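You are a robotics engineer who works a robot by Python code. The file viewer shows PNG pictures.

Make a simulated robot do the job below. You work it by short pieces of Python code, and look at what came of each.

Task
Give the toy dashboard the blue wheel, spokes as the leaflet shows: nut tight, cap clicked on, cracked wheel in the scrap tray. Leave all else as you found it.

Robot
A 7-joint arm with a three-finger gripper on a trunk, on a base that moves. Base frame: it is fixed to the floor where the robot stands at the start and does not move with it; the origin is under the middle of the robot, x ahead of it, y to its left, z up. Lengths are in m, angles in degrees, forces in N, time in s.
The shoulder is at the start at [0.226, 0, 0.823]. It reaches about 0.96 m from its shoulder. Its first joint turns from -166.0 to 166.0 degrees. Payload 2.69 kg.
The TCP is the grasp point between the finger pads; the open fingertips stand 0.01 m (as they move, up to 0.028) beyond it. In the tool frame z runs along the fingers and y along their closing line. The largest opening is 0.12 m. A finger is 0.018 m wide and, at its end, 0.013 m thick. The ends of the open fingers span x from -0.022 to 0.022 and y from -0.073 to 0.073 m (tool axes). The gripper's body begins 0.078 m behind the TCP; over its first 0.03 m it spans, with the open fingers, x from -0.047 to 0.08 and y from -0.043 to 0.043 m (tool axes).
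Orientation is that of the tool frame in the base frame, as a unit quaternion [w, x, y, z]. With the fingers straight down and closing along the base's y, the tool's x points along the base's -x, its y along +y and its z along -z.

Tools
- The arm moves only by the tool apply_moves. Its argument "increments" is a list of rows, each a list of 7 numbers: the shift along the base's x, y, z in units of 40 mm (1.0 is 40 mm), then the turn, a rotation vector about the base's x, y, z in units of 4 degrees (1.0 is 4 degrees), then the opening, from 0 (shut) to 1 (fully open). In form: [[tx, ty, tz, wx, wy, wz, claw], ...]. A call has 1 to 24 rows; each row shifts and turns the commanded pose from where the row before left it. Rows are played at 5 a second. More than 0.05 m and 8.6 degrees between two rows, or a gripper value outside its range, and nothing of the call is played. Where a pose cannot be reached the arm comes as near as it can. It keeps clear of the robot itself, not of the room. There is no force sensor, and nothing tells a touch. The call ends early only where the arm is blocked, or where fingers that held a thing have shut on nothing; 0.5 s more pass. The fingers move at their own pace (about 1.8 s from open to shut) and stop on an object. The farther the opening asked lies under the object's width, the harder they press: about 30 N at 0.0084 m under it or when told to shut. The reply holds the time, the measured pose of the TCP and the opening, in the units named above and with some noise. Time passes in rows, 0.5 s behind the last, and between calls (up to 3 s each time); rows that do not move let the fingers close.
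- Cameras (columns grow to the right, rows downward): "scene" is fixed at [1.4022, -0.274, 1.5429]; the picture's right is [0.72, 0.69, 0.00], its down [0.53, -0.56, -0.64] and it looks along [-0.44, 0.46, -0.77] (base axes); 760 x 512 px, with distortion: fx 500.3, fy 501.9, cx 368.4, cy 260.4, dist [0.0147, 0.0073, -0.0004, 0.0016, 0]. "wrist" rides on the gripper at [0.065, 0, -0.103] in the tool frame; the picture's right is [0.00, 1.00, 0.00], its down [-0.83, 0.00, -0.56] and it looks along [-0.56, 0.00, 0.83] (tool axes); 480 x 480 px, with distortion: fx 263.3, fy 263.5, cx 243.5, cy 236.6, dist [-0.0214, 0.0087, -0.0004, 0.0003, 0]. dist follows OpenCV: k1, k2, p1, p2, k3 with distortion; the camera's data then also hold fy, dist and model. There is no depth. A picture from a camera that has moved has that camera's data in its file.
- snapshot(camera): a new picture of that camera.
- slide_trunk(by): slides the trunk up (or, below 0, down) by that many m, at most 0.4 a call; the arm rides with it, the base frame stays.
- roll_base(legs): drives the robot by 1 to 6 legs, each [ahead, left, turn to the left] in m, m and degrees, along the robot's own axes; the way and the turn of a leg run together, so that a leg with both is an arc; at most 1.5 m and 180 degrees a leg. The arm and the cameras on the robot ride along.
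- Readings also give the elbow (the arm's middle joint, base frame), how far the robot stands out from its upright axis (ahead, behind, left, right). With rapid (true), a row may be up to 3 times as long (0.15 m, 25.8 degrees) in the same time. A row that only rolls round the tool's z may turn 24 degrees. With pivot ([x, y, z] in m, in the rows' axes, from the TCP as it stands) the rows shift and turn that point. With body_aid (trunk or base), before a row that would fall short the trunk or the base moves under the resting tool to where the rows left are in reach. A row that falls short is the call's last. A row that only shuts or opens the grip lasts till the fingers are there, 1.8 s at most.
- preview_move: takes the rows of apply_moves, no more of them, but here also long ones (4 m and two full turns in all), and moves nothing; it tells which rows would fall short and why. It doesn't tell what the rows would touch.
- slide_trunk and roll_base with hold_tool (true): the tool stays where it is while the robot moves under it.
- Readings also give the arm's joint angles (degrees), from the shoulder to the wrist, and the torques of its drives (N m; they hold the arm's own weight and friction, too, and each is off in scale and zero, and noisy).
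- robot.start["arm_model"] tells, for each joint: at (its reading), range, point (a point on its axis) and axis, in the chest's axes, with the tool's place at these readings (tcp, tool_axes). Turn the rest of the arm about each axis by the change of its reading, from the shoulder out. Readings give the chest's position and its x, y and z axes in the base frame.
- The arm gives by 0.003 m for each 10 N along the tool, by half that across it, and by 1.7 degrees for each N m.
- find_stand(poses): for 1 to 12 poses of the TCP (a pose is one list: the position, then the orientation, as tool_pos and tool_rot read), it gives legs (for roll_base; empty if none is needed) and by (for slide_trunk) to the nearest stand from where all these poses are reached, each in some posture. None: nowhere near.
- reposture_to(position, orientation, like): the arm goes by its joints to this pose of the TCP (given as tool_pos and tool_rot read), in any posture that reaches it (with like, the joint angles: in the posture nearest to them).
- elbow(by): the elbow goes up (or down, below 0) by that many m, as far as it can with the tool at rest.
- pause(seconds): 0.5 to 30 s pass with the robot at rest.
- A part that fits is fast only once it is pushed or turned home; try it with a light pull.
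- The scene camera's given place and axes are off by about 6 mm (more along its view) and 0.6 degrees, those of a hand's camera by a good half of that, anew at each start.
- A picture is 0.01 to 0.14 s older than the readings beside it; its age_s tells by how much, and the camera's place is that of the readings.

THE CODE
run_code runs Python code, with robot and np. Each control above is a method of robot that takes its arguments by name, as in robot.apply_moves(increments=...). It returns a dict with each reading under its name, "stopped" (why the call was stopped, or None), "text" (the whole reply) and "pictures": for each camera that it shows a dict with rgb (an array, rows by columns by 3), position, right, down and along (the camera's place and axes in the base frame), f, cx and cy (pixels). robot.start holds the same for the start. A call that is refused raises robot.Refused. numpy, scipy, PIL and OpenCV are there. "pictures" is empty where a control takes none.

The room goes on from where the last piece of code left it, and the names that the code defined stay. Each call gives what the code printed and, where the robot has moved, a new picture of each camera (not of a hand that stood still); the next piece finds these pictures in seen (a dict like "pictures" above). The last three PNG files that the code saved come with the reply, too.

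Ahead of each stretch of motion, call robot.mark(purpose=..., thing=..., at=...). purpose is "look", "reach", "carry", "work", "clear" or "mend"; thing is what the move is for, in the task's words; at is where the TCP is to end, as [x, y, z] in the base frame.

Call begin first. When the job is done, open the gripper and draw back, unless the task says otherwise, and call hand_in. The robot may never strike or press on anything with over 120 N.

Request:
begin()

```text
The code runs in /workdir/runs/start0.
time: 0.0
tool_pos: [0.5689, 0.0867, 0.9775]
tool_rot: [0.0, 0.0, 1.0, 0.0]
finger_gap: 0.1199
joint angles: [49.5, 123.2, -52.7, 98.0, -47.3, 115.2, -110.0]
joint torques: [-0.19, 9.21, 7.73, -5.43, 0.09, -0.19, -0.1]
elbow: [0.4373, -0.2018, 1.0387]
trunk travel left (down, up): [-0.4, 0.213]
robot x, y, heading: [0.0029, 0.003, -0.0]
stands out: [0.615, 0.306, 0.306, 0.306]
chest position: [0.1247, -0.0004, 0.823]
chest axes: [[1.0, 0.0, 0.0], [0.0, 1.0, 0.0], [0.0, 0.0, 1.0]]
at 0 s; pictures: scene, wrist
```

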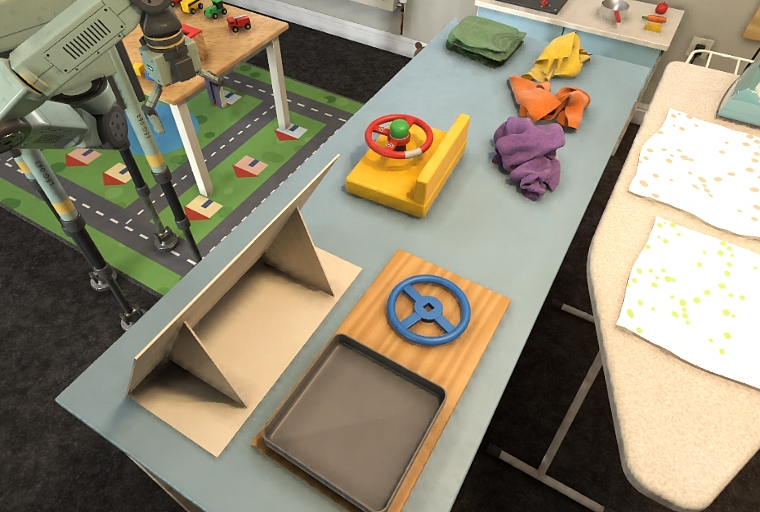

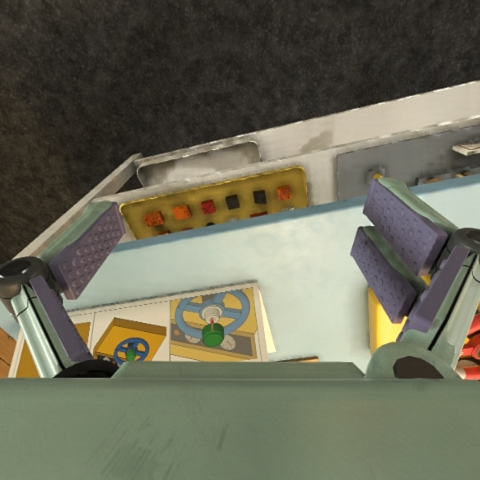

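```python
from PIL import Image
import cv2
s=robot.start
print({k:v for k,v in s.items() if k not in('pictures','text')})
for k,p in s['pictures'].items():
    print(k,{a:b for a,b in p.items() if a!='rgb'})
def crop(p,box,sc,name):
    im=Image.fromarray(np.asarray(p['rgb']).astype(np.uint8)).crop(box)
    im=im.resize((im.width*sc,im.height*sc),Image.BICUBIC); im.save(name)
crop(s['pictures']['scene'],(330,90,490,230),6,'a.png')
crop(s['pictures']['scene'],(360,250,500,370),7,'b.png')
crop(s['pictures']['wrist'],(0,260,300,390),4,'c.png')
```

```text
{'stopped': None, 'time': 0.0, 'tool_pos': [0.5689, 0.0867, 0.9775], 'tool_rot': [0.0, 0.0, 1.0, 0.0], 'finger_gap': 0.1199, 'joint angles': [49.5, 123.2, -52.7, 98.0, -47.3, 115.2, -110.0], 'joint torques': [-0.19, 9.21, 7.73, -5.43, 0.09, -0.19, -0.1], 'elbow': [0.4373, -0.2018, 1.0387], 'trunk travel left (down, up)': [-0.4, 0.213], 'robot x, y, heading': [0.0029, 0.003, -0.0], 'stands out': [0.615, 0.306, 0.306, 0.306], 'chest position': [0.1247, -0.0004, 0.823], 'chest axes': [[1.0, 0.0, 0.0], [0.0, 1.0, 0.0], [0.0, 0.0, 1.0]], 'arm_model': {'at': [49.53, 123.22, -52.72, 98.03, -47.34, 115.16, -110.04], 'range': [[-164.0, 164.0], [-66.0, 124.0], [-147.0, 147.0], [2.0, 147.0], [-164.0, 164.0], [-115.0, 115.0], [-172.0, 172.0]], 'point': [[0.1, 0.0, 0.1], [0.1, 0.0, 0.0], [0.1586, -0.0687, 0.0592], [0.3092, -0.202, 0.2151], [0.3658, -0.1225, 0.2858], [0.4418, 0.0857, 0.3898], [0.4418, 0.0857, 0.3198]], 'axis': [[0.0, 0.0, -1.0], [-0.7608, -0.649, 0.0], [0.5429, -0.6364, 0.5479], [-0.7438, -0.0614, 0.6656], [0.3103, 0.8503, 0.4252], [-0.9394, 0.3428, 0.0], [0.0, 0.0, -1.0]], 'slides': [False, False, False, False, False, False, False], 'tcp': [0.4418, 0.0857, 0.1544], 'tool_axes': [[-1.0, 0.0001, 0.0], [0.0001, 1.0, 0.0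], [0.0, 0.0, -1.0]]}}
scene {'position': array([ 1.4022, -0.274 ,  1.5429]), 'right': array([0.7231, 0.6908, 0.    ]), 'down': array([ 0.5315, -0.5564, -0.6387]), 'along': array([-0.4412,  0.4618, -0.7695]), 'f': 500.3, 'cx': 368.4, 'cy': 260.4, 'fy': 501.9, 'dist': array([ 0.0147,  0.0073, -0.0004,  0.0016,  0.    ]), 'model': 'radial', 'age_s': 0.099}
wrist {'position': array([0.5024, 0.0862, 1.0801]), 'right': array([-6.5e-03,  1.0e+00,  5.0e-04]), 'down': array([0.8311, 0.0051, 0.556 ]), 'along': array([ 0.556 ,  0.004 , -0.8312]), 'f': 263.3, 'cx': 243.5, 'cy': 236.6, 'fy': 263.5, 'dist': array([-0.0214,  0.0087, -0.0004,  0.0003,  0.    ]), 'model': 'radial', 'age_s': 0.118}
at 0 s; pictures: a.png, b.png, c.png
```

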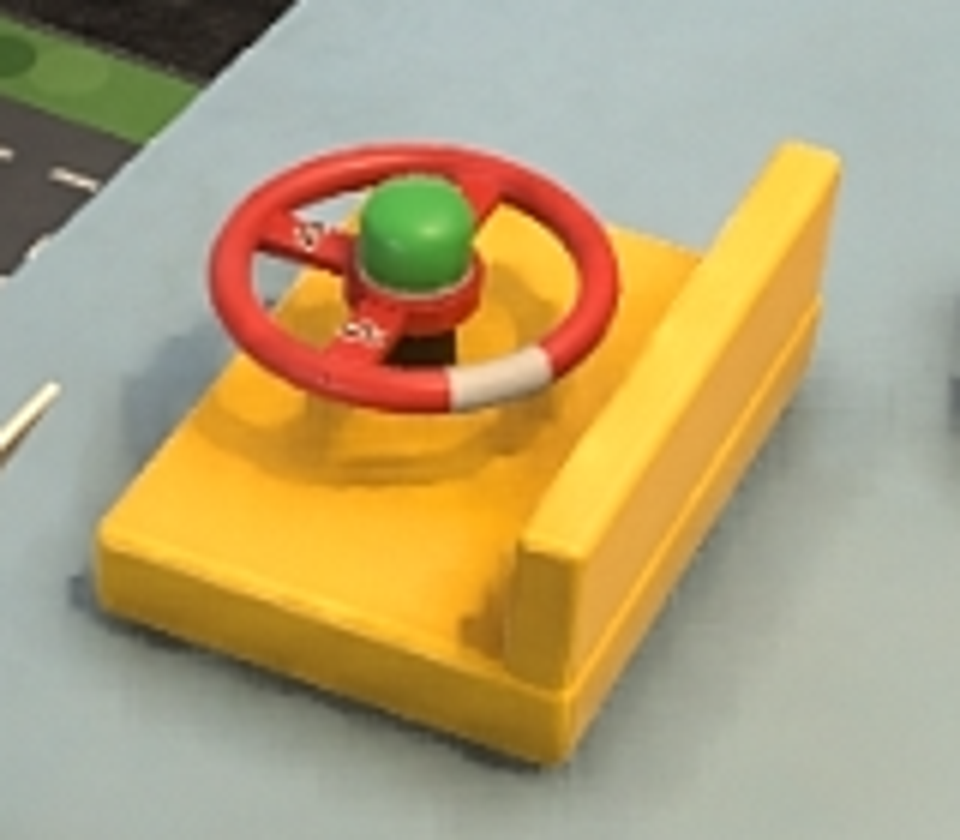

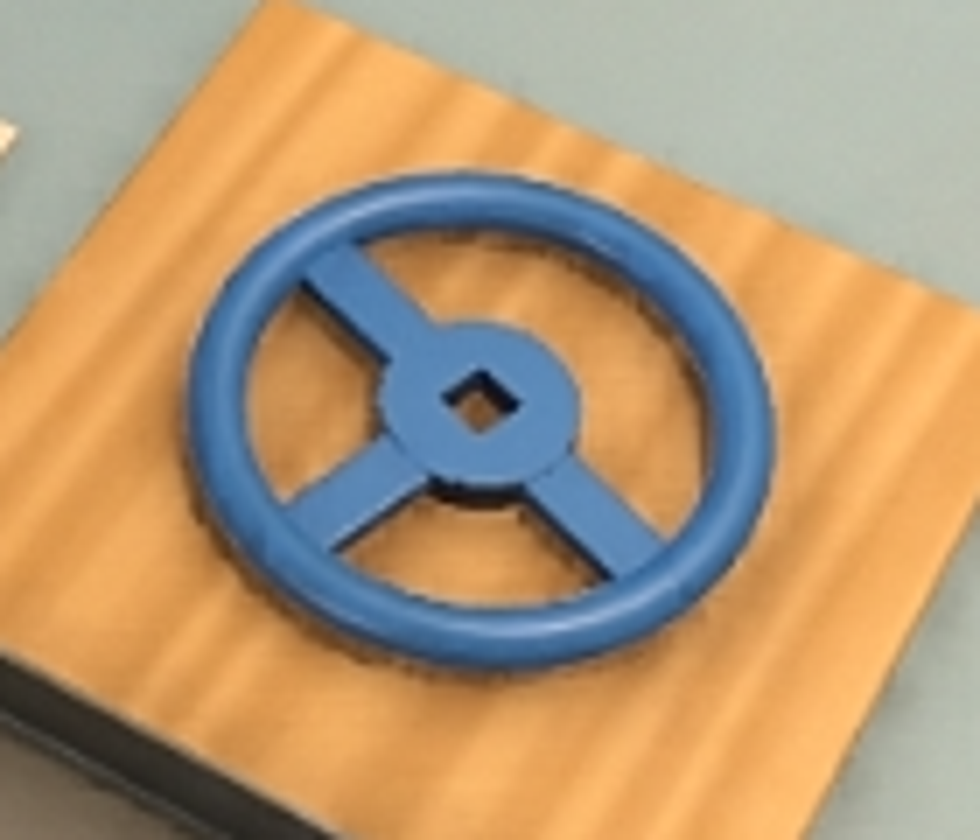

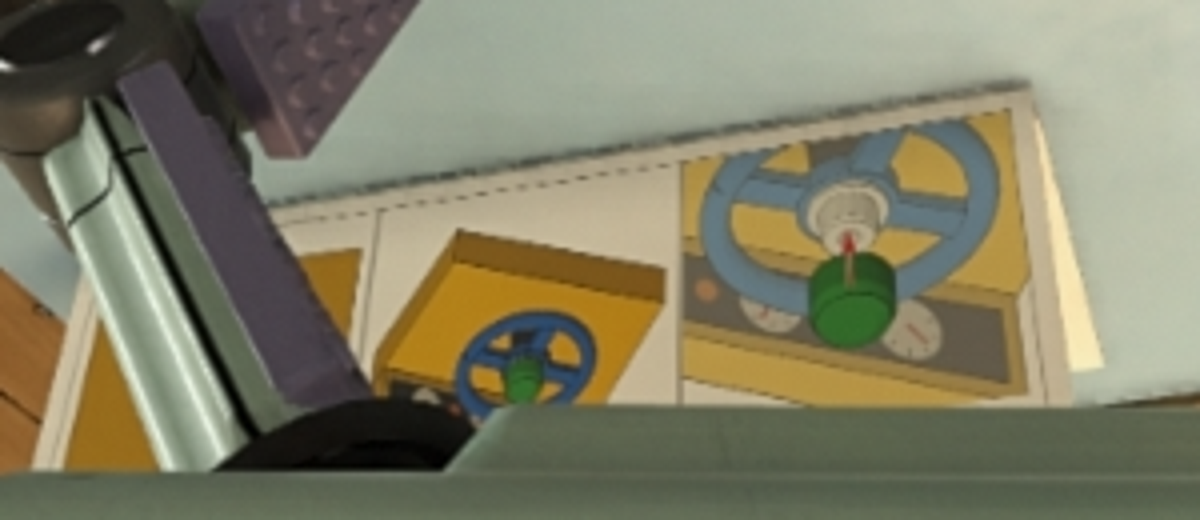

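```python
from scipy.spatial.transform import Rotation as R
def KD(p): return np.array([[p['f'],0,p['cx']],[0,p['fy'],p['cy']],[0,0,1.]]),np.array(p['dist'],float)
def axes(p):
    M=np.stack([p['right'],p['down'],p['along']],1).astype(float)
    u,_,v=np.linalg.svd(M); return u@v
def ray(p,uv):
    K,D=KD(p); n=cv2.undistortPoints(np.array([[uv]],float),K,D)[0,0]
    d=axes(p)@np.array([n[0],n[1],1]); return np.array(p['position'],float),d/np.linalg.norm(d)
def onz(p,uv,z):
    o,d=ray(p,uv); return o+d*(z-o[2])/d[2]
def proj(p,X):
    K,D=KD(p); X=np.atleast_2d(X); c=(X-np.array(p['position']))@axes(p)
    return cv2.projectPoints(c.reshape(-1,1,3),np.zeros(3),np.zeros(3),K,D)[0].reshape(-1,2)
def tri(obs):
    A=np.zeros((3,3));b=np.zeros(3);rs=[ray(p,uv) for p,uv in obs]
    for o,d in rs:
        M=np.eye(3)-np.outer(d,d);A+=M;b+=M@o
    X=np.linalg.solve(A,b)
    return X,[round(float(np.linalg.norm(np.cross(X-o,d))),4) for o,d in rs]
np.set_printoptions(precision=4,suppress=True)
S0=s['pictures']['scene'];W0=s['pictures']['wrist']
print('stand corner',tri([(S0,(362,268)),(W0,(275.5,351.5))]))
print('dash corner',tri([(S0,(346,179)),(W0,(368,287))]))
print('board corner',tri([(S0,(398,250)),(W0,(317,357))]))
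crop(W0,(340,260,480,400),6,'a.png')
crop(S0,(40,130,400,480),3,'b.png')
```

```text
stand corner (array([0.971 , 0.1551, 0.7827]), [0.0041, 0.0041])
dash corner (array([0.7855, 0.2879, 0.8017]), [0.0143, 0.0143])
board corner (array([0.991 , 0.239 , 0.7819]), [0.0037, 0.0037])
at 0 s; pictures: a.png, b.png
```

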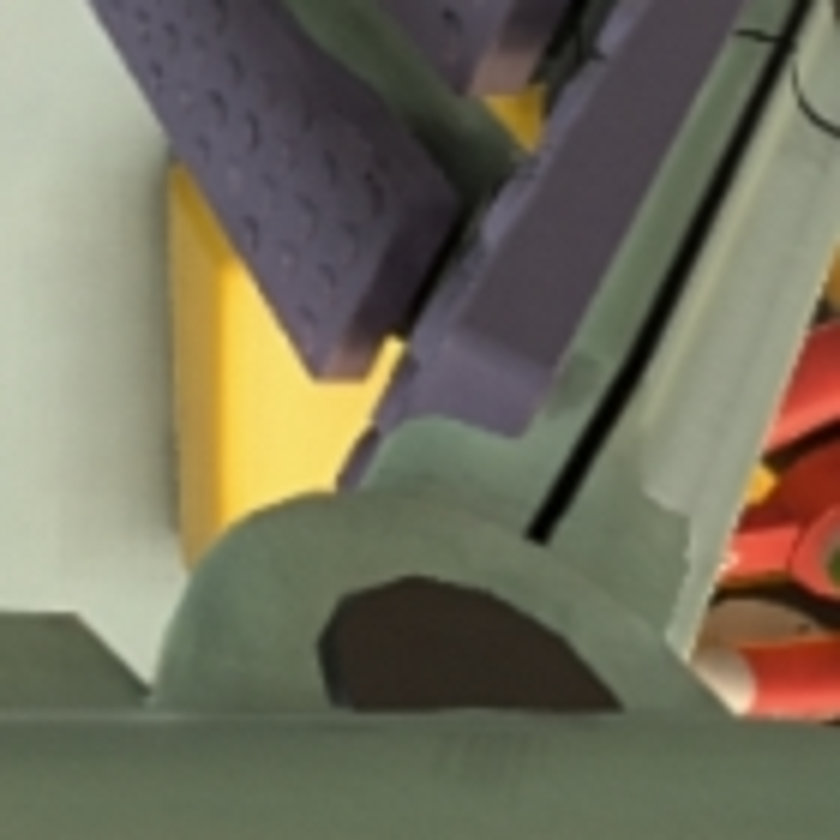

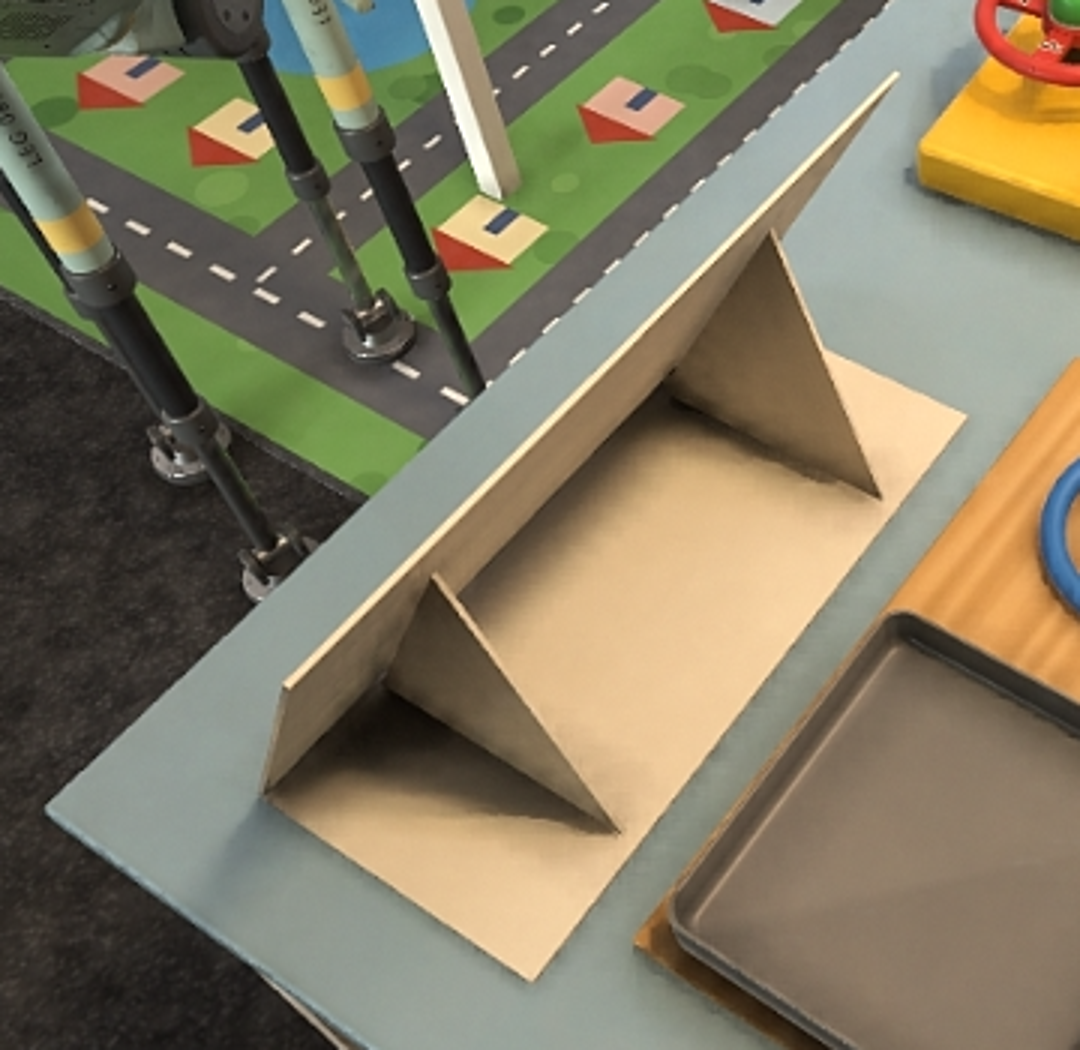

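```python
print('dash corner',tri([(S0,(346,190)),(W0,(368,287))]))
for z in (0.76,0.78):
  print(z)
  for n,uv in dict(tcorner=(56,401),tedge=(345,127),tfar=(466,16),tfar2=(660,50),tback=(450,511),st1=(128,395),st2=(217,457),st3=(362,268),bd1=(251,445),bd2=(398,250),bd3=(511,298),blue=(428.5,310),tray=(355,420),d1=(346,191),d2=(423,218),d3=(466,148)).items():
    print(n,onz(S0,uv,z))
  print('W leaflet foot',onz(W0,(257,282),z),onz(W0,(68,311),z),'tedge',onz(W0,(125,243),z),onz(W0,(360,201),z))
for z in (0.86,0.88,0.9,0.93,0.96):
    print(z,'cap',onz(S0,(399.5,125),z),'leaf top',onz(S0,(339,155),z),onz(S0,(135,359),z))
```

```text
dash corner (array([0.7943, 0.2865, 0.7864]), [0.0046, 0.0046])
0.76
tcorner [ 0.7887 -0.3751  0.76  ]
tedge [0.5981 0.4792 0.76  ]
tfar [0.4521 1.1972 0.76  ]
tfar2 [1.0219 1.4159 0.76  ]
tback [ 1.359 -0.06   0.76 ]
st1 [ 0.8646 -0.2891  0.76  ]
st2 [ 1.0549 -0.2466  0.76  ]
st3 [0.9577 0.1727 0.76  ]
bd1 [ 1.0781 -0.1995  0.76  ]
bd2 [0.9783 0.2583 0.76  ]
bd3 [1.2145 0.3167 0.76  ]
blue [1.1183 0.1865 0.76  ]
tray [ 1.1672 -0.0594  0.76  ]
d1 [0.7735 0.3096 0.76  ]
d2 [0.9567 0.3651 0.76  ]
d3 [0.8785 0.626  0.76  ]
W leaflet foot [0.8067 0.1107 0.76  ] [ 0.8818 -0.2314  0.76  ] tedge [ 0.7291 -0.0891  0.76  ] [0.658  0.2442 0.76  ]
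0.78
tcorner [ 0.8044 -0.3726  0.78  ]
tedge [0.6187 0.4599 0.78  ]
tfar [0.4763 1.1596 0.78  ]
tfar2 [1.0316 1.3728 0.78  ]
tback [ 1.3601 -0.0655  0.78  ]
st1 [ 0.8783 -0.2887  0.78  ]
st2 [ 1.0638 -0.2473  0.78  ]
st3 [0.969  0.1613 0.78  ]
bd1 [ 1.0864 -0.2014  0.78  ]
bd2 [0.9892 0.2447 0.78  ]
bd3 [1.2193 0.3016 0.78  ]
blue [1.1255 0.1748 0.78  ]
tray [ 1.1732 -0.0649  0.78  ]
d1 [0.7895 0.2947 0.78  ]
d2 [0.968  0.3487 0.78  ]
d3 [0.8918 0.603  0.78  ]
W leaflet foot [0.7877 0.1091 0.78  ] [ 0.8581 -0.2116  0.78  ] tedge [ 0.715  -0.0782  0.78  ] [0.6482 0.2343 0.78  ]
0.86 cap [0.7855 0.474  0.86  ] leaf top [0.7625 0.3041 0.86  ] [ 0.8879 -0.2503  0.86  ]
0.88 cap [0.8036 0.4521 0.88  ] leaf top [0.7812 0.2872 0.88  ] [ 0.903 -0.251  0.88 ]
0.9 cap [0.8216 0.4302 0.9   ] leaf top [0.8    0.2702 0.9   ] [ 0.9181 -0.2517  0.9   ]
0.93 cap [0.8487 0.3974 0.93  ] leaf top [0.8281 0.2449 0.93  ] [ 0.9406 -0.2528  0.93  ]
0.96 cap [0.8758 0.3645 0.96  ] leaf top [0.8562 0.2195 0.96  ] [ 0.9632 -0.2538  0.96  ]
at 0 s; pictures: none, as the robot has not moved
```

```python
robot.mark(purpose='reach',thing='cap',at=[0.569,0.087,1.18])
r=robot.slide_trunk(by=0.205);print(r['text'])
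def snap(c): return robot.snapshot(camera=c)['pictures'][c]
W1=snap('wrist')
im=Image.fromarray(W1['rgb']).rotate(180).crop((150,100,450,300)).resize((1200,800),Image.BICUBIC);im.save('a.png')
```

```text
time: 3.1
tool_pos: [0.5671, 0.0852, 1.1815]
tool_rot: [0.0, 0.0, 1.0, 0.0]
finger_gap: 0.1199
joint angles: [49.6, 123.2, -52.7, 98.1, -47.3, 115.1, -110.0]
joint torques: [-0.78, 9.42, 8.16, -5.92, 0.19, -0.05, -0.1]
elbow: [0.4358, -0.2007, 1.2434]
trunk travel left (down, up): [-0.605, 0.008]
robot x, y, heading: [0.0029, 0.003, -0.0]
stands out: [0.615, 0.306, 0.306, 0.306]
chest position: [0.1265, -0.0009, 1.027]
chest axes: [[1.0, 0.0, 0.0], [0.0, 1.0, 0.0], [0.0, 0.0, 1.0]]
at 3 s; pictures: scene, wrist, a.png
```

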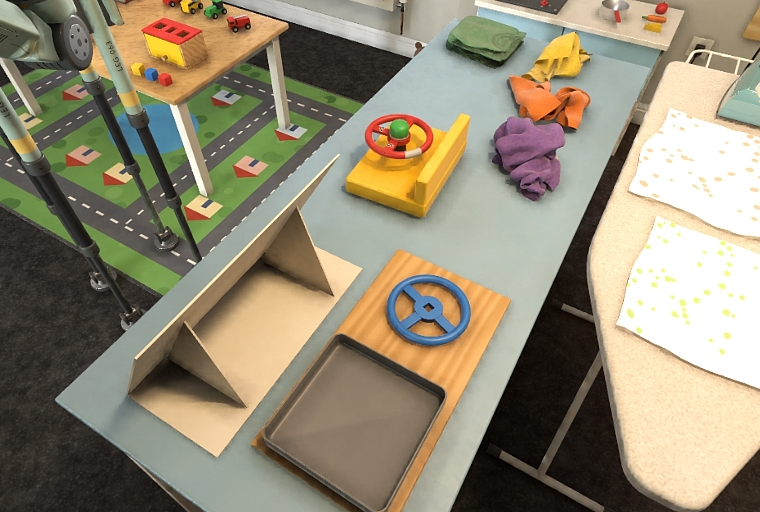

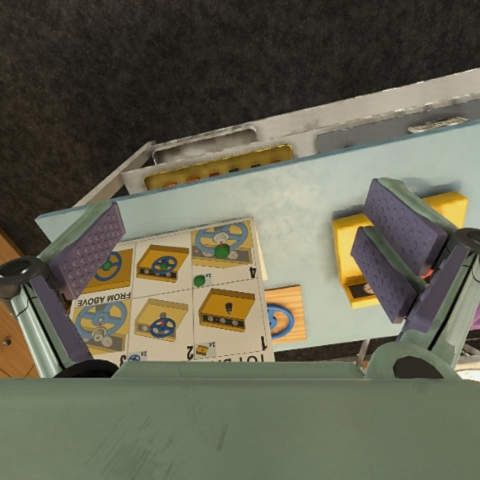

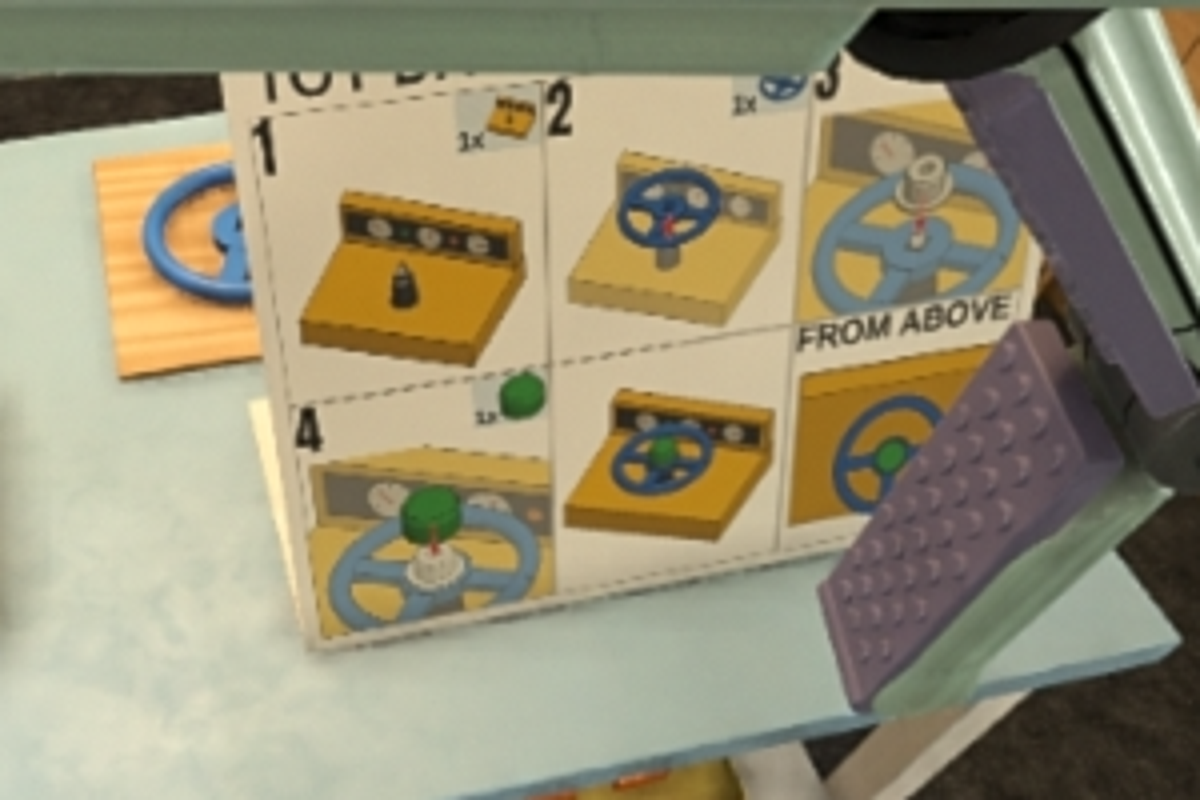

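```python
print('table corner',tri([(S0,(56,401)),(W1,(36,220))]))
print('board c2',tri([(S0,(398,250)),(W1,(299.5,285.5))]))
print('board c3',tri([(S0,(511,298)),(W1,(306,340))]))
print('stand corner',tri([(S0,(362,268)),(W1,(267.5,279.5))]))
print('leaflet foot',tri([(W0,(257,282)),(W1,(252.5,217))]))
print('dash corner',tri([(S0,(346,190)),(W1,(333,220))]))
z=0.775
print([onz(W1,uv,z) for uv in [(36,220),(200,182),(479,123)]])
print([onz(W1,uv,zz) for uv in [(152,141),(479,68)] for zz in (0.2,0.4,0.6)])
print(onz(W1,(252.5,217),z),onz(S0,(128,395),z))
for z in (1.0,1.02,1.04,1.06):
    a=onz(S0,(339,155),z);b=onz(S0,(135,359),z);print(a,b,np.linalg.norm(a-b),proj(W1,a))
```

```text
table corner (array([ 0.7996, -0.3756,  0.7772]), [0.0032, 0.0032])
board c2 (array([0.992 , 0.2378, 0.785 ]), [0.003, 0.003])
board c3 (array([1.2216, 0.2875, 0.7901]), [0.0052, 0.0052])
stand corner (array([0.9716, 0.1539, 0.7849]), [0.0042, 0.0042])
leaflet foot (array([0.7888, 0.1084, 0.7789]), [0.0009, 0.0009])
dash corner (array([0.7931, 0.2876, 0.7866]), [0.0037, 0.0037])
[array([ 0.8003, -0.3813,  0.775 ]), array([ 0.7093, -0.0018,  0.775 ]), array([0.5927, 0.517 , 0.775 ])]
[array([ 0.7693, -0.2789,  0.2   ]), array([ 0.72  , -0.2116,  0.4   ]), array([ 0.6708, -0.1442,  0.6   ]), array([0.5156, 0.9115, 0.2   ]), array([0.5131, 0.7594, 0.4   ]), array([0.5107, 0.6074, 0.6   ])]
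[0.7911 0.1077 0.775 ] [ 0.8749 -0.2888  0.775 ]
[0.8937 0.1856 1.    ] [ 0.9934 -0.2552  1.    ] 0.4519092984672401 [[299.7731 332.9891]]
[0.9124 0.1687 1.02  ] [ 1.0084 -0.2559  1.02  ] 0.43526132283757574 [[290.5862 349.8281]]
[0.9311 0.1517 1.04  ] [ 1.0235 -0.2566  1.04  ] 0.41861334720791127 [[281.1492 367.0934]]
[0.9499 0.1348 1.06  ] [ 1.0385 -0.2573  1.06  ] 0.4019653715782468 [[271.4573 384.7966]]
at 3 s; pictures: none, as the robot has not moved
```

```python
print([onz(S0,uv,0.01) for uv in [(166,242),(133,322),(102,283)]])
robot.mark(purpose='reach',thing='cap',at=[0.88,0.23,1.18])
r=robot.roll_base(legs=[[0.22,0,0]]);print(r['text'])
W2=snap('wrist')
im=Image.fromarray(W2['rgb']).rotate(180).crop((190,130,480,390)).resize((1160,1040),Image.BICUBIC);im.save('a.png')
```

```text
[array([-0.1447,  0.1428,  0.01  ]), array([ 0.1079, -0.1491,  0.01  ]), array([-0.1369, -0.1401,  0.01  ])]
time: 5.1
tool_pos: [0.7866, 0.0864, 1.1817]
tool_rot: [0.0, 0.0, 1.0, 0.0]
finger_gap: 0.1199
joint angles: [49.5, 123.2, -52.7, 98.0, -47.3, 115.2, -110.0]
joint torques: [-0.11, 9.11, 7.83, -5.34, 0.08, -0.09, -0.06]
elbow: [0.6533, -0.2025, 1.2433]
trunk travel left (down, up): [-0.605, 0.008]
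robot x, y, heading: [0.2157, 0.0021, 0.1]
stands out: [0.615, 0.306, 0.306, 0.306]
chest position: [0.3439, -0.0004, 1.0276]
chest axes: [[1.0, -0.0001, -0.0001], [0.0001, 1.0, 0.0], [0.0001, 0.0, 1.0]]
at 5 s; pictures: scene, wrist, a.png
```

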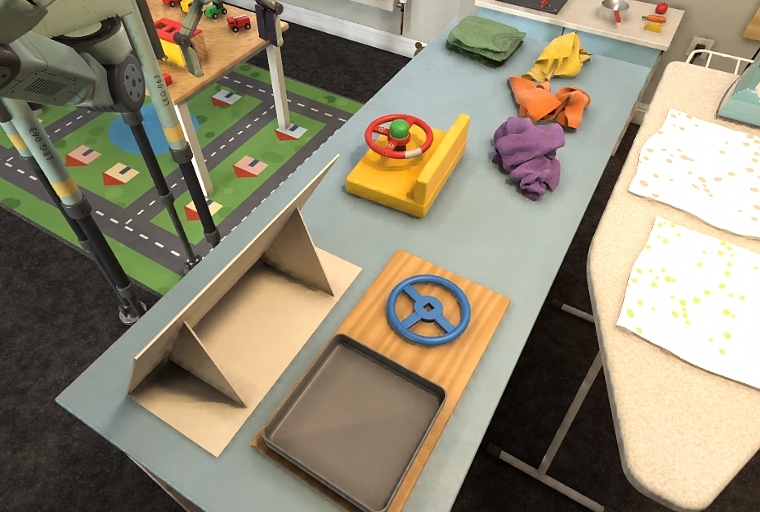

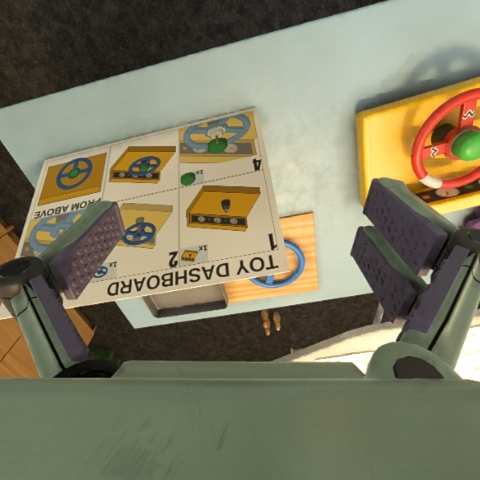

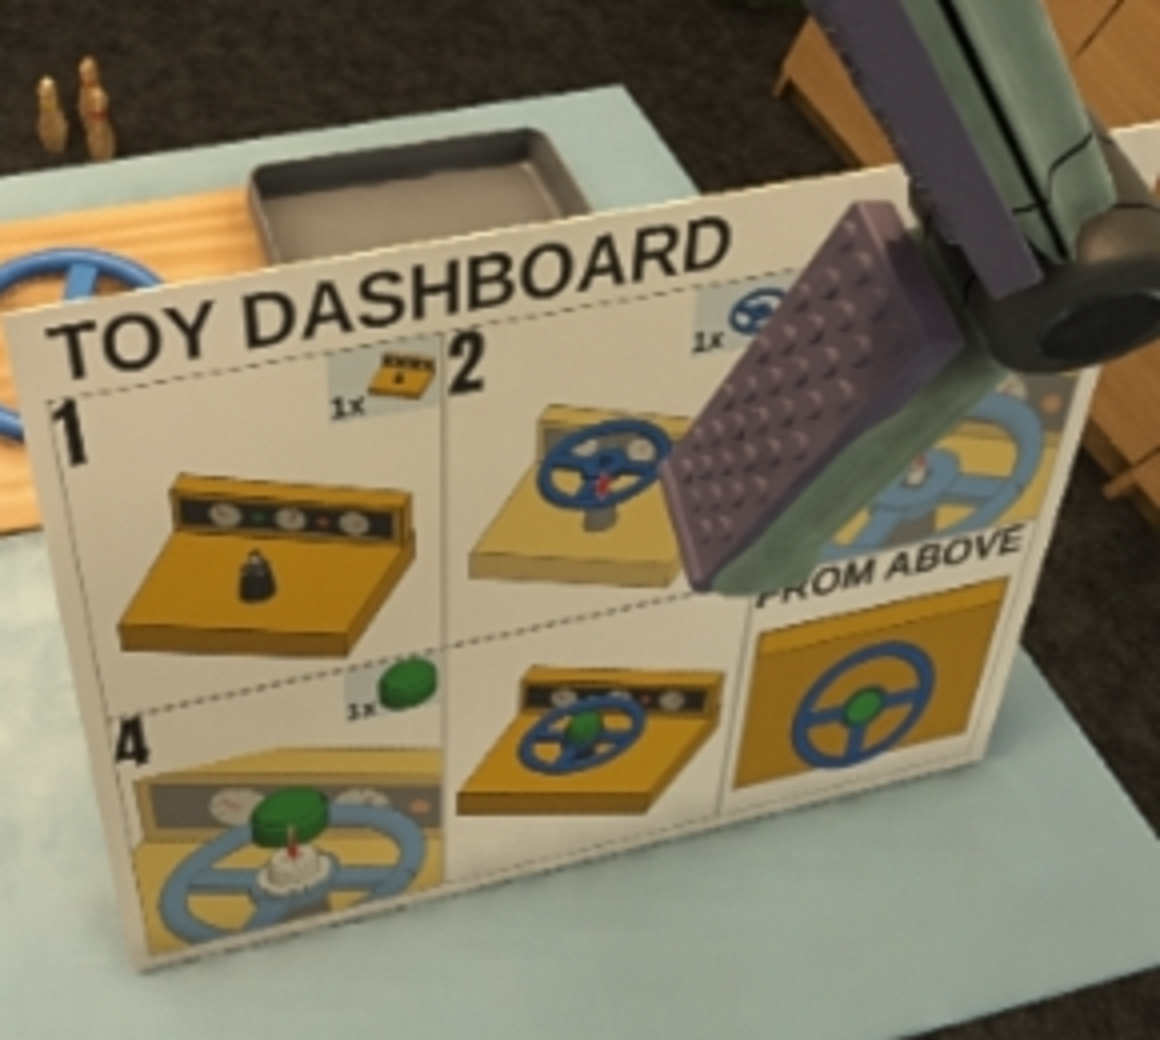

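```python
print('leaf top L',tri([(S0,(339,155)),(W2,(290,271))]))
print('leaflet foot',tri([(W0,(257,282)),(W1,(252.5,217)),(W2,(255,107))]))
print('cap',tri([(S0,(399.3,128)),(W2,(466,145))]))
print('board c2',tri([(S0,(398,250)),(W1,(299.5,285.5)),(W2,(313,211.5))]))
print('dash corner',tri([(S0,(346,190)),(W1,(333,220)),(W2,(355.5,113))]))
for uv in [(338,332),(448,390),(384,518),(260,435)]: print(onz(S0,uv,0.81))
crop(W2,(340,50,480,230),6,'a.png')
def Q(yaw):
    q=(R.from_euler('z',yaw,degrees=True)*R.from_quat([0,1,0,0])).as_quat();return [q[3],q[0],q[1],q[2]]
print(robot.find_stand(poses=[[1.17,0.0,0.81]+Q(12),[0.82,0.43,0.88]+Q(12),[1.13,0.17,0.80]+Q(12)])['text'])
```

```text
leaf top L (array([0.9339, 0.1457, 1.0425]), [0.0032, 0.0032])
leaflet foot (array([0.7862, 0.1072, 0.7823]), [0.0018, 0.0007, 0.0019])
cap (array([0.8222, 0.4229, 0.8897]), [0.007, 0.007])
board c2 (array([0.991 , 0.2374, 0.7842]), [0.0039, 0.0023, 0.0023])
dash corner (array([0.7935, 0.2851, 0.7866]), [0.0058, 0.002, 0.0044])
[1.0536 0.0159 0.81  ]
[1.2536 0.0618 0.81  ]
[ 1.3037 -0.1413  0.81  ]
[ 1.0967 -0.1861  0.81  ]
legs: [[0.15, 0.0, 0.0]]
by: 0.0
at 5 s; pictures: scene, wrist, a.png
```

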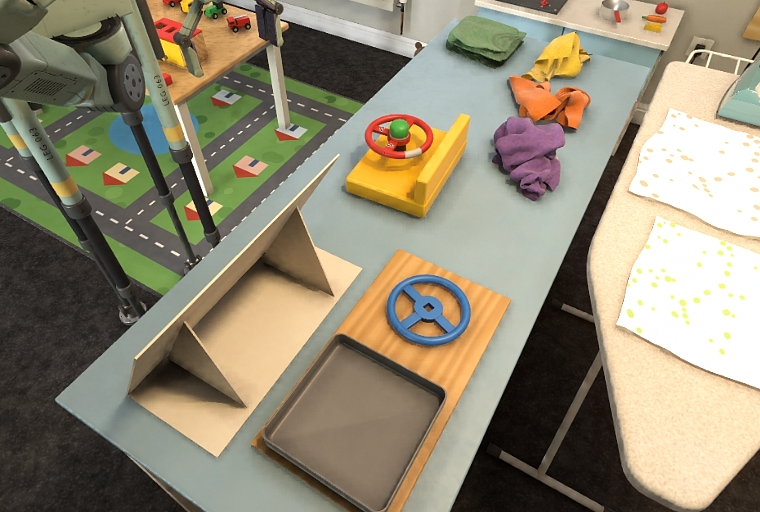

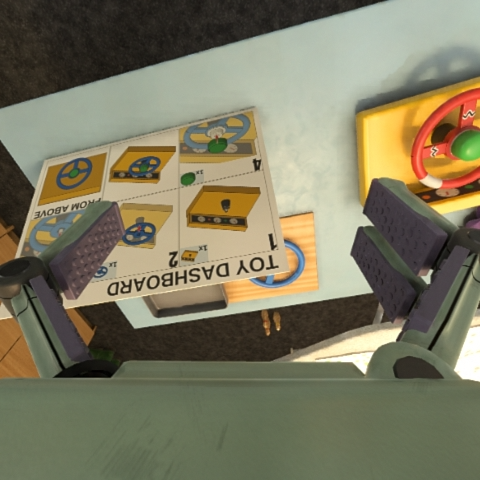

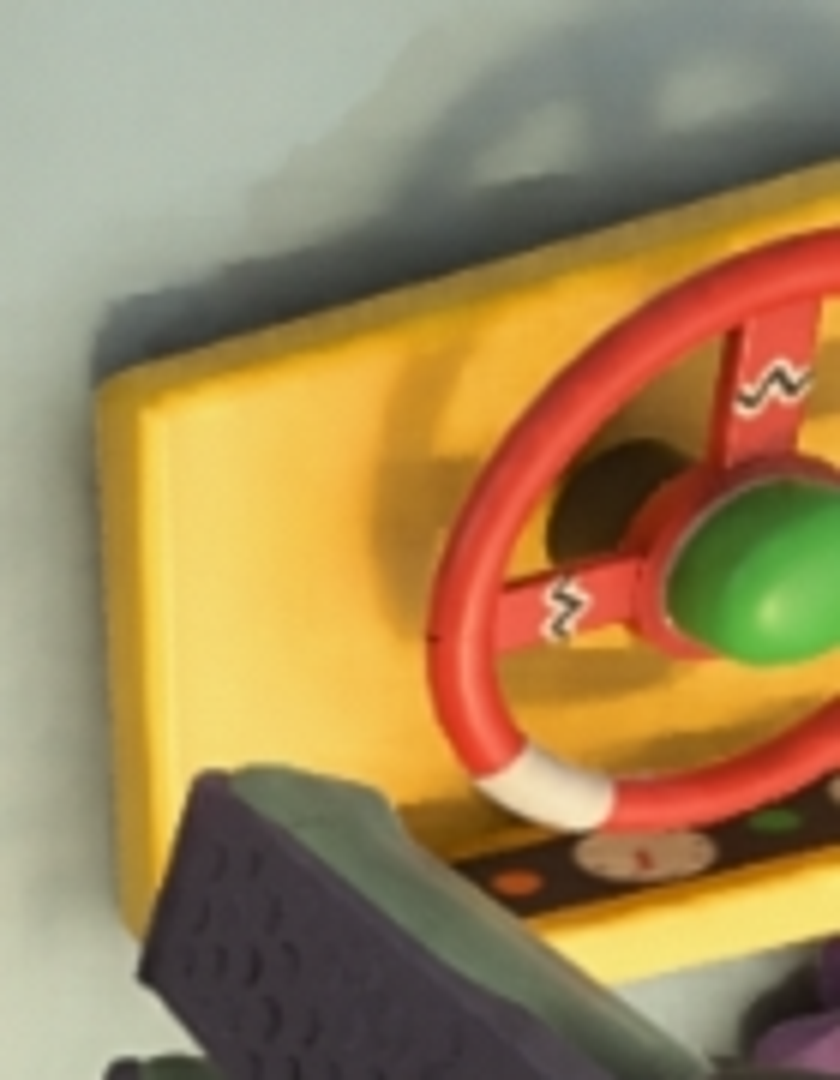

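```python
robot.mark(purpose='reach',thing='cap',at=[0.91,0.24,1.18])
r=robot.roll_base(legs=[[0.16,0.015,12.6]]);print(r['text'])
W3=snap('wrist')
```

```text
time: 6.8
tool_pos: [0.9074, 0.2415, 1.1825]
tool_rot: [0.0, -0.11, 0.994, 0.0]
finger_gap: 0.1199
joint angles: [49.5, 123.2, -52.7, 98.0, -47.3, 115.2, -110.0]
joint torques: [-0.31, 9.1, 7.85, -5.72, 0.15, -0.07, -0.12]
elbow: [0.8414, -0.0687, 1.2416]
trunk travel left (down, up): [-0.605, 0.008]
robot x, y, heading: [0.3772, 0.0321, 13.0]
stands out: [0.615, 0.306, 0.306, 0.306]
chest position: [0.4953, 0.0604, 1.0272]
chest axes: [[0.9754, 0.2203, -0.0004], [-0.2203, 0.9754, 0.0], [0.0004, 0.0001, 1.0]]
at 7 s; pictures: scene, wrist
```

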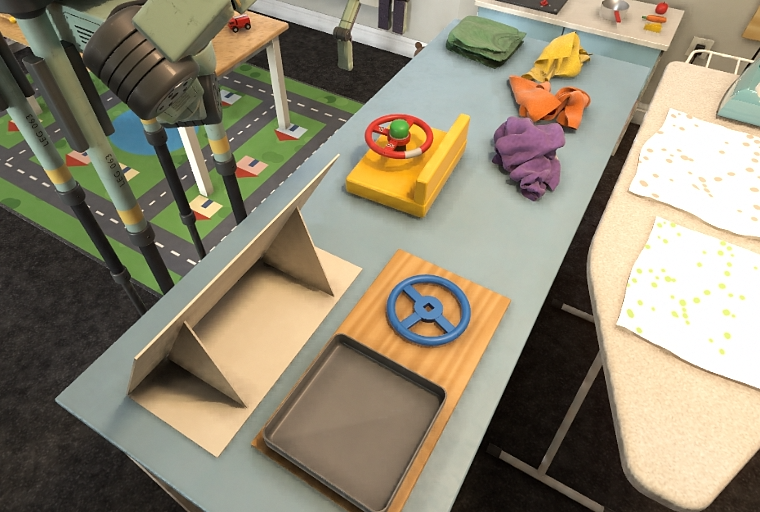

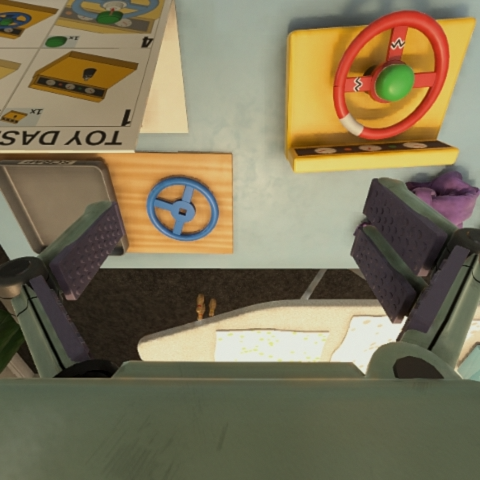

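```python
crop(W3,(280,0,480,180),5,'a.png')
crop(W3,(130,160,240,260),9,'b.png')
Image.fromarray(W3['rgb']).crop((0,140,140,260)).rotate(180).resize((840,720),Image.BICUBIC).save('c.png')
print({a:b for a,b in W3.items() if a!='rgb'})
print('cap',tri([(S0,(399.3,128)),(W2,(466,145)),(W3,(395,82.5))]),tri([(W2,(466,145)),(W3,(395,82.5))]))
AM=s['arm_model']
def fk(q,rd):
    Rm=np.eye(3);t=np.zeros(3);pts=[]
    for i in range(7):
        a=np.array(AM['axis'][i]);a=a/np.linalg.norm(a);p=np.array(AM['point'][i])
        pts.append(Rm@p+t)
        Ri=R.from_rotvec(a*np.radians(q[i]-AM['at'][i])).as_matrix()
        t=Rm@(p-Ri@p)+t;Rm=Rm@Ri
    pts.append(Rm@np.array(AM['tcp'])+t)
    C=np.array(rd['chest axes']).T;c=np.array(rd['chest position'])
    return np.array(pts)@C.T+c, C@Rm@np.array(AM['tool_axes']).T
print(fk(r['joint angles'],r))
print(robot.preview_move(increments=[[(0.82-0.907)/.04,(0.42-0.2415)/.04,(0.89-1.182)/.04,0,0,0,0.6]])['text'])
```

```text
{'position': array([0.8455, 0.228 , 1.2855]), 'right': array([-0.225 ,  0.9744, -0.0013]), 'down': array([0.8098, 0.1876, 0.5559]), 'along': array([ 0.5419,  0.1241, -0.8313]), 'f': 263.3, 'cx': 243.5, 'cy': 236.6, 'fy': 263.5, 'dist': array([-0.0214,  0.0087, -0.0004,  0.0003,  0.    ]), 'model': 'radial', 'age_s': 0.1}
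cap (array([0.8222, 0.4243, 0.8893]), [0.0063, 0.0077, 0.0015]) (array([0.8234, 0.4336, 0.8692]), [0.0027, 0.0027])
(array([[ 0.5929,  0.0824,  1.1272],
       [ 0.5928,  0.0824,  1.0272],
       [ 0.6652,  0.0284,  1.0863],
       [ 0.8416, -0.0684,  1.2421],
       [ 0.8793,  0.0216,  1.3128],
       [ 0.9076,  0.2413,  1.417 ],
       [ 0.9075,  0.2413,  1.347 ],
       [ 0.9072,  0.2413,  1.1816]]), array([[-0.9754, -0.2202, -0.0013],
       [-0.2202,  0.9754,  0.0001],
       [ 0.0013,  0.0004, -1.    ]]))
every row is in reach
at 7 s; pictures: scene, wrist, a.png, b.png, c.png
```

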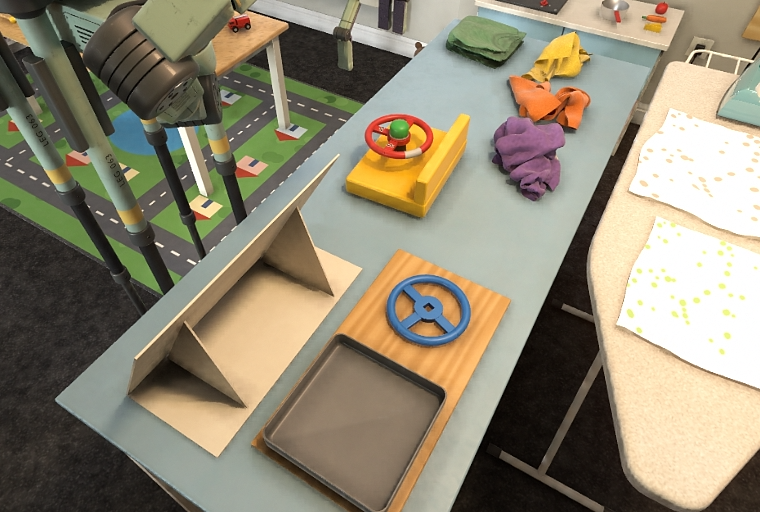

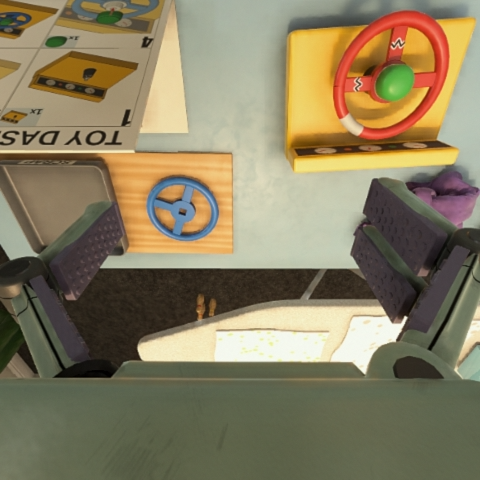

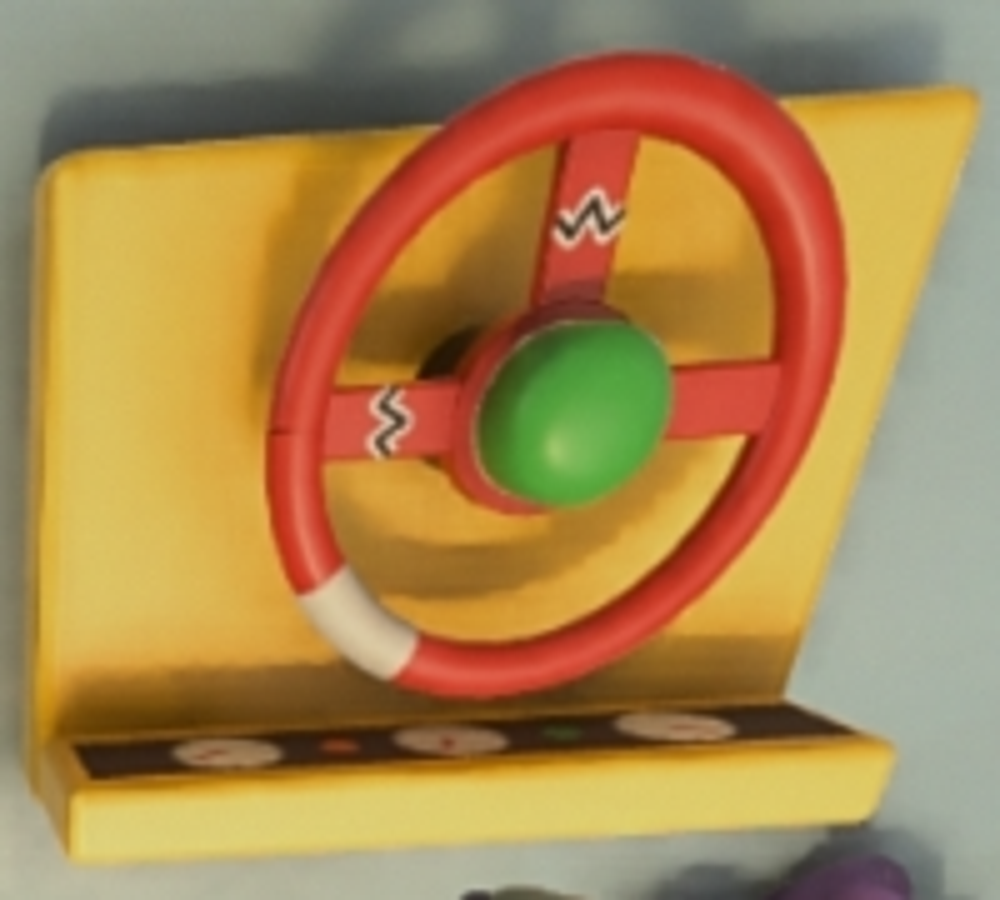

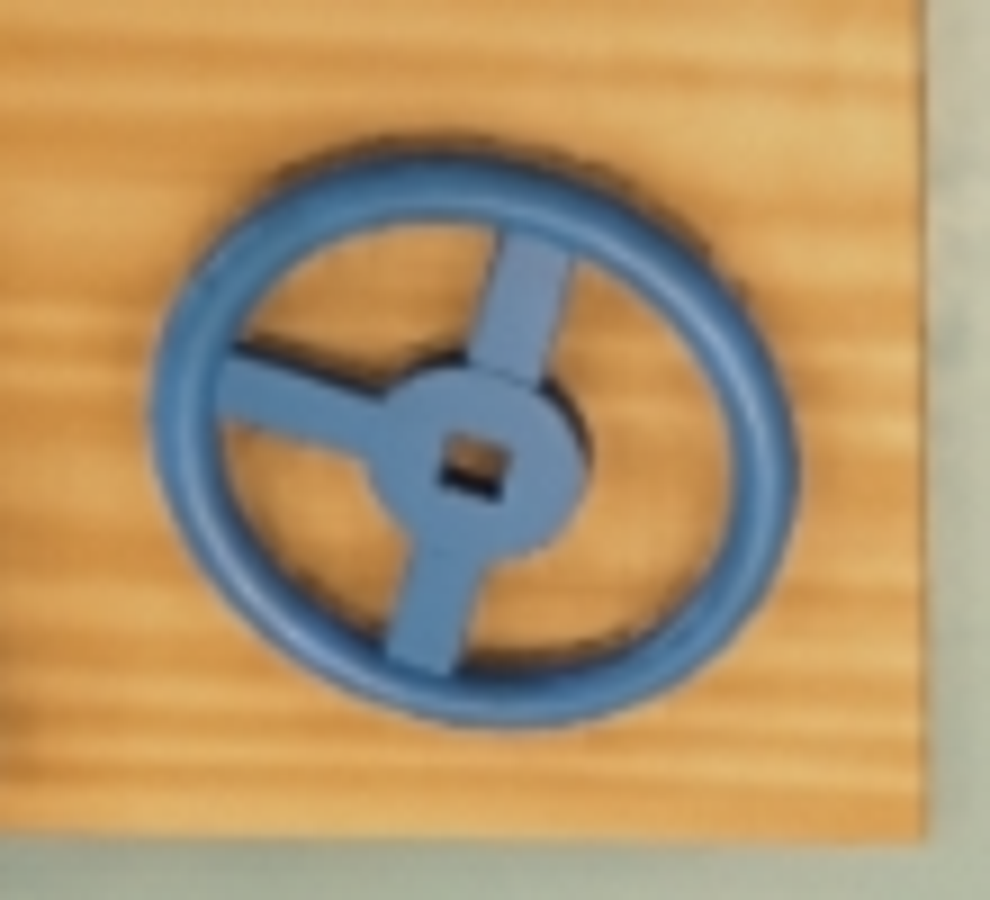

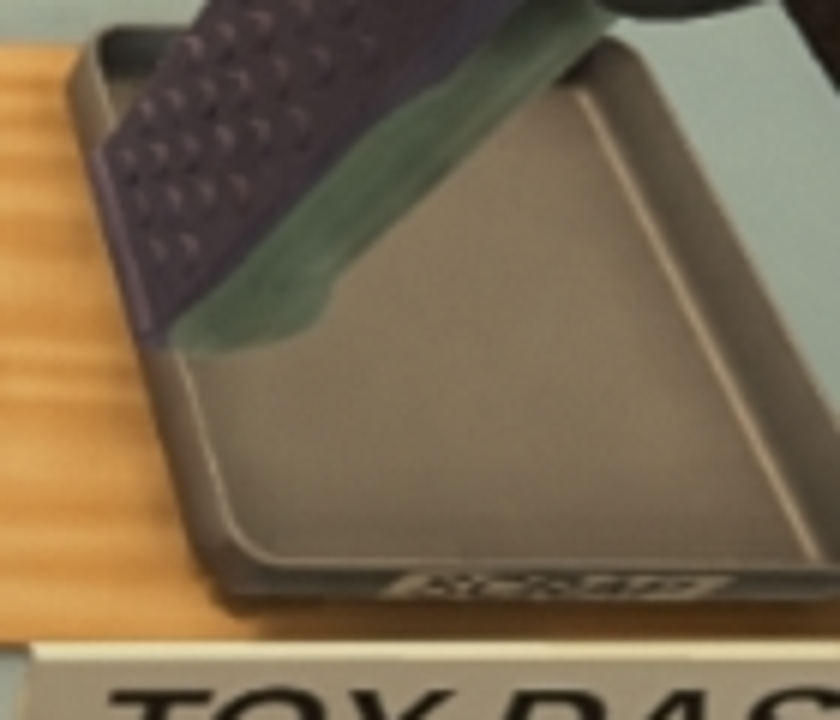

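```python
def rot_of(rd):
    w,x,y,z=rd['tool_rot'];return R.from_quat([x,y,z,w])
R0=R.from_quat([0,1,0,0])
def yaw_of(rd):
    M=(rot_of(rd)*R0.inv()).as_matrix();return np.degrees(np.arctan2(M[1,0],M[0,0]))
cmd=dict(p=np.array([0.9073,0.2414,1.182]),yaw=12.7,g=1.0)
LOG=[]
def rows_for(wps,v=0.035,w=8.0,pure=22.0):
    # wps: (pos,yaw,grip[,step])
    p=cmd['p'].copy();y=cmd['yaw'];g=cmd['g'];rows=[]
    for wp in wps:
        P=p if wp[0] is None else np.array(wp[0],float);Y=y if wp[1] is None else wp[1];G=g if wp[2] is None else wp[2]
        vv=wp[3] if len(wp)>3 else v
        d=np.linalg.norm(P-p);ww=pure if d<1e-9 else w
        n=max(1,int(np.ceil(max(d/vv,abs(Y-y)/ww)-1e-9)))
        for i in range(n):
            rows.append([*map(float,(P-p)/n/0.04),0,0,float((Y-y)/n/4),float(g+(G-g)*(i+1)/n)])
        p,y,g=P.copy(),Y,G
    return rows,dict(p=p,yaw=y,g=g)
def show(rd):
    print('t',rd['time'],'pos',rd['tool_pos'],'cmd',cmd['p'],'yaw %.1f cmd %.1f'%(yaw_of(rd),cmd['yaw']),'gap',rd['finger_gap'],'stopped',rd['stopped'])
    print('  q',rd['joint angles'],'tau',rd['joint torques'],'elbow',rd['elbow'],'chest z',rd['chest position'][2])
def play(rows,new):
    global r
    for i in range(0,len(rows),24):
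        r=robot.apply_moves(increments=[[*a[:6],min(1,max(0,a[6]))] for a in rows[i:i+24]]);LOG.append(r)
        if r['stopped']:
            print(r['text']);raise RuntimeError('stopped')
    cmd.update(new);show(r);return r
def go(*wps,**k): return play(*rows_for(wps,**k))
robot.mark(purpose='reach',thing='cap',at=[0.823,0.428,0.885])
go(([0.823,0.428,0.99],15,0.65))
print(r['text'])
rr=robot.snapshot(camera='wrist');print(rr['text'],rr.keys())
W4=rr['pictures']['wrist']
crop(W4,(80,0,400,320),3,'a.png')
```

```text
t 9.0 pos [0.8254, 0.4289, 0.9909] cmd [0.823 0.428 0.99 ] yaw 14.9 cmd 15.0 gap 0.0775 stopped None
  q [18.5, 113.4, -74.3, 112.0, -62.5, 94.9, -84.2] tau [-0.55, 10.14, 10.56, -4.19, 0.11, -0.21, -0.1] elbow [0.9226, 0.0829, 1.1796] chest z 1.0276
time: 9.0
tool_pos: [0.8254, 0.4289, 0.9909]
tool_rot: [0.001, -0.13, 0.992, -0.002]
finger_gap: 0.0775
joint angles: [18.5, 113.4, -74.3, 112.0, -62.5, 94.9, -84.2]
joint torques: [-0.55, 10.14, 10.56, -4.19, 0.11, -0.21, -0.1]
elbow: [0.9226, 0.0829, 1.1796]
joints allow a turn about the tool's z of: [260.0, -90.0]
trunk travel left (down, up): [-0.605, 0.008]
robot x, y, heading: [0.3777, 0.0323, 13.0]
stands out: [0.619, 0.306, 0.347, 0.306]
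chest position: [0.4955, 0.0603, 1.0276]
chest axes: [[0.9754, 0.2205, 0.0001], [-0.2205, 0.9754, 0.0002], [0.0, -0.0002, 1.0]]
taken dict_keys(['stopped', 'text', 'taken', 'pictures'])
at 9 s; pictures: scene, wrist, a.png
```

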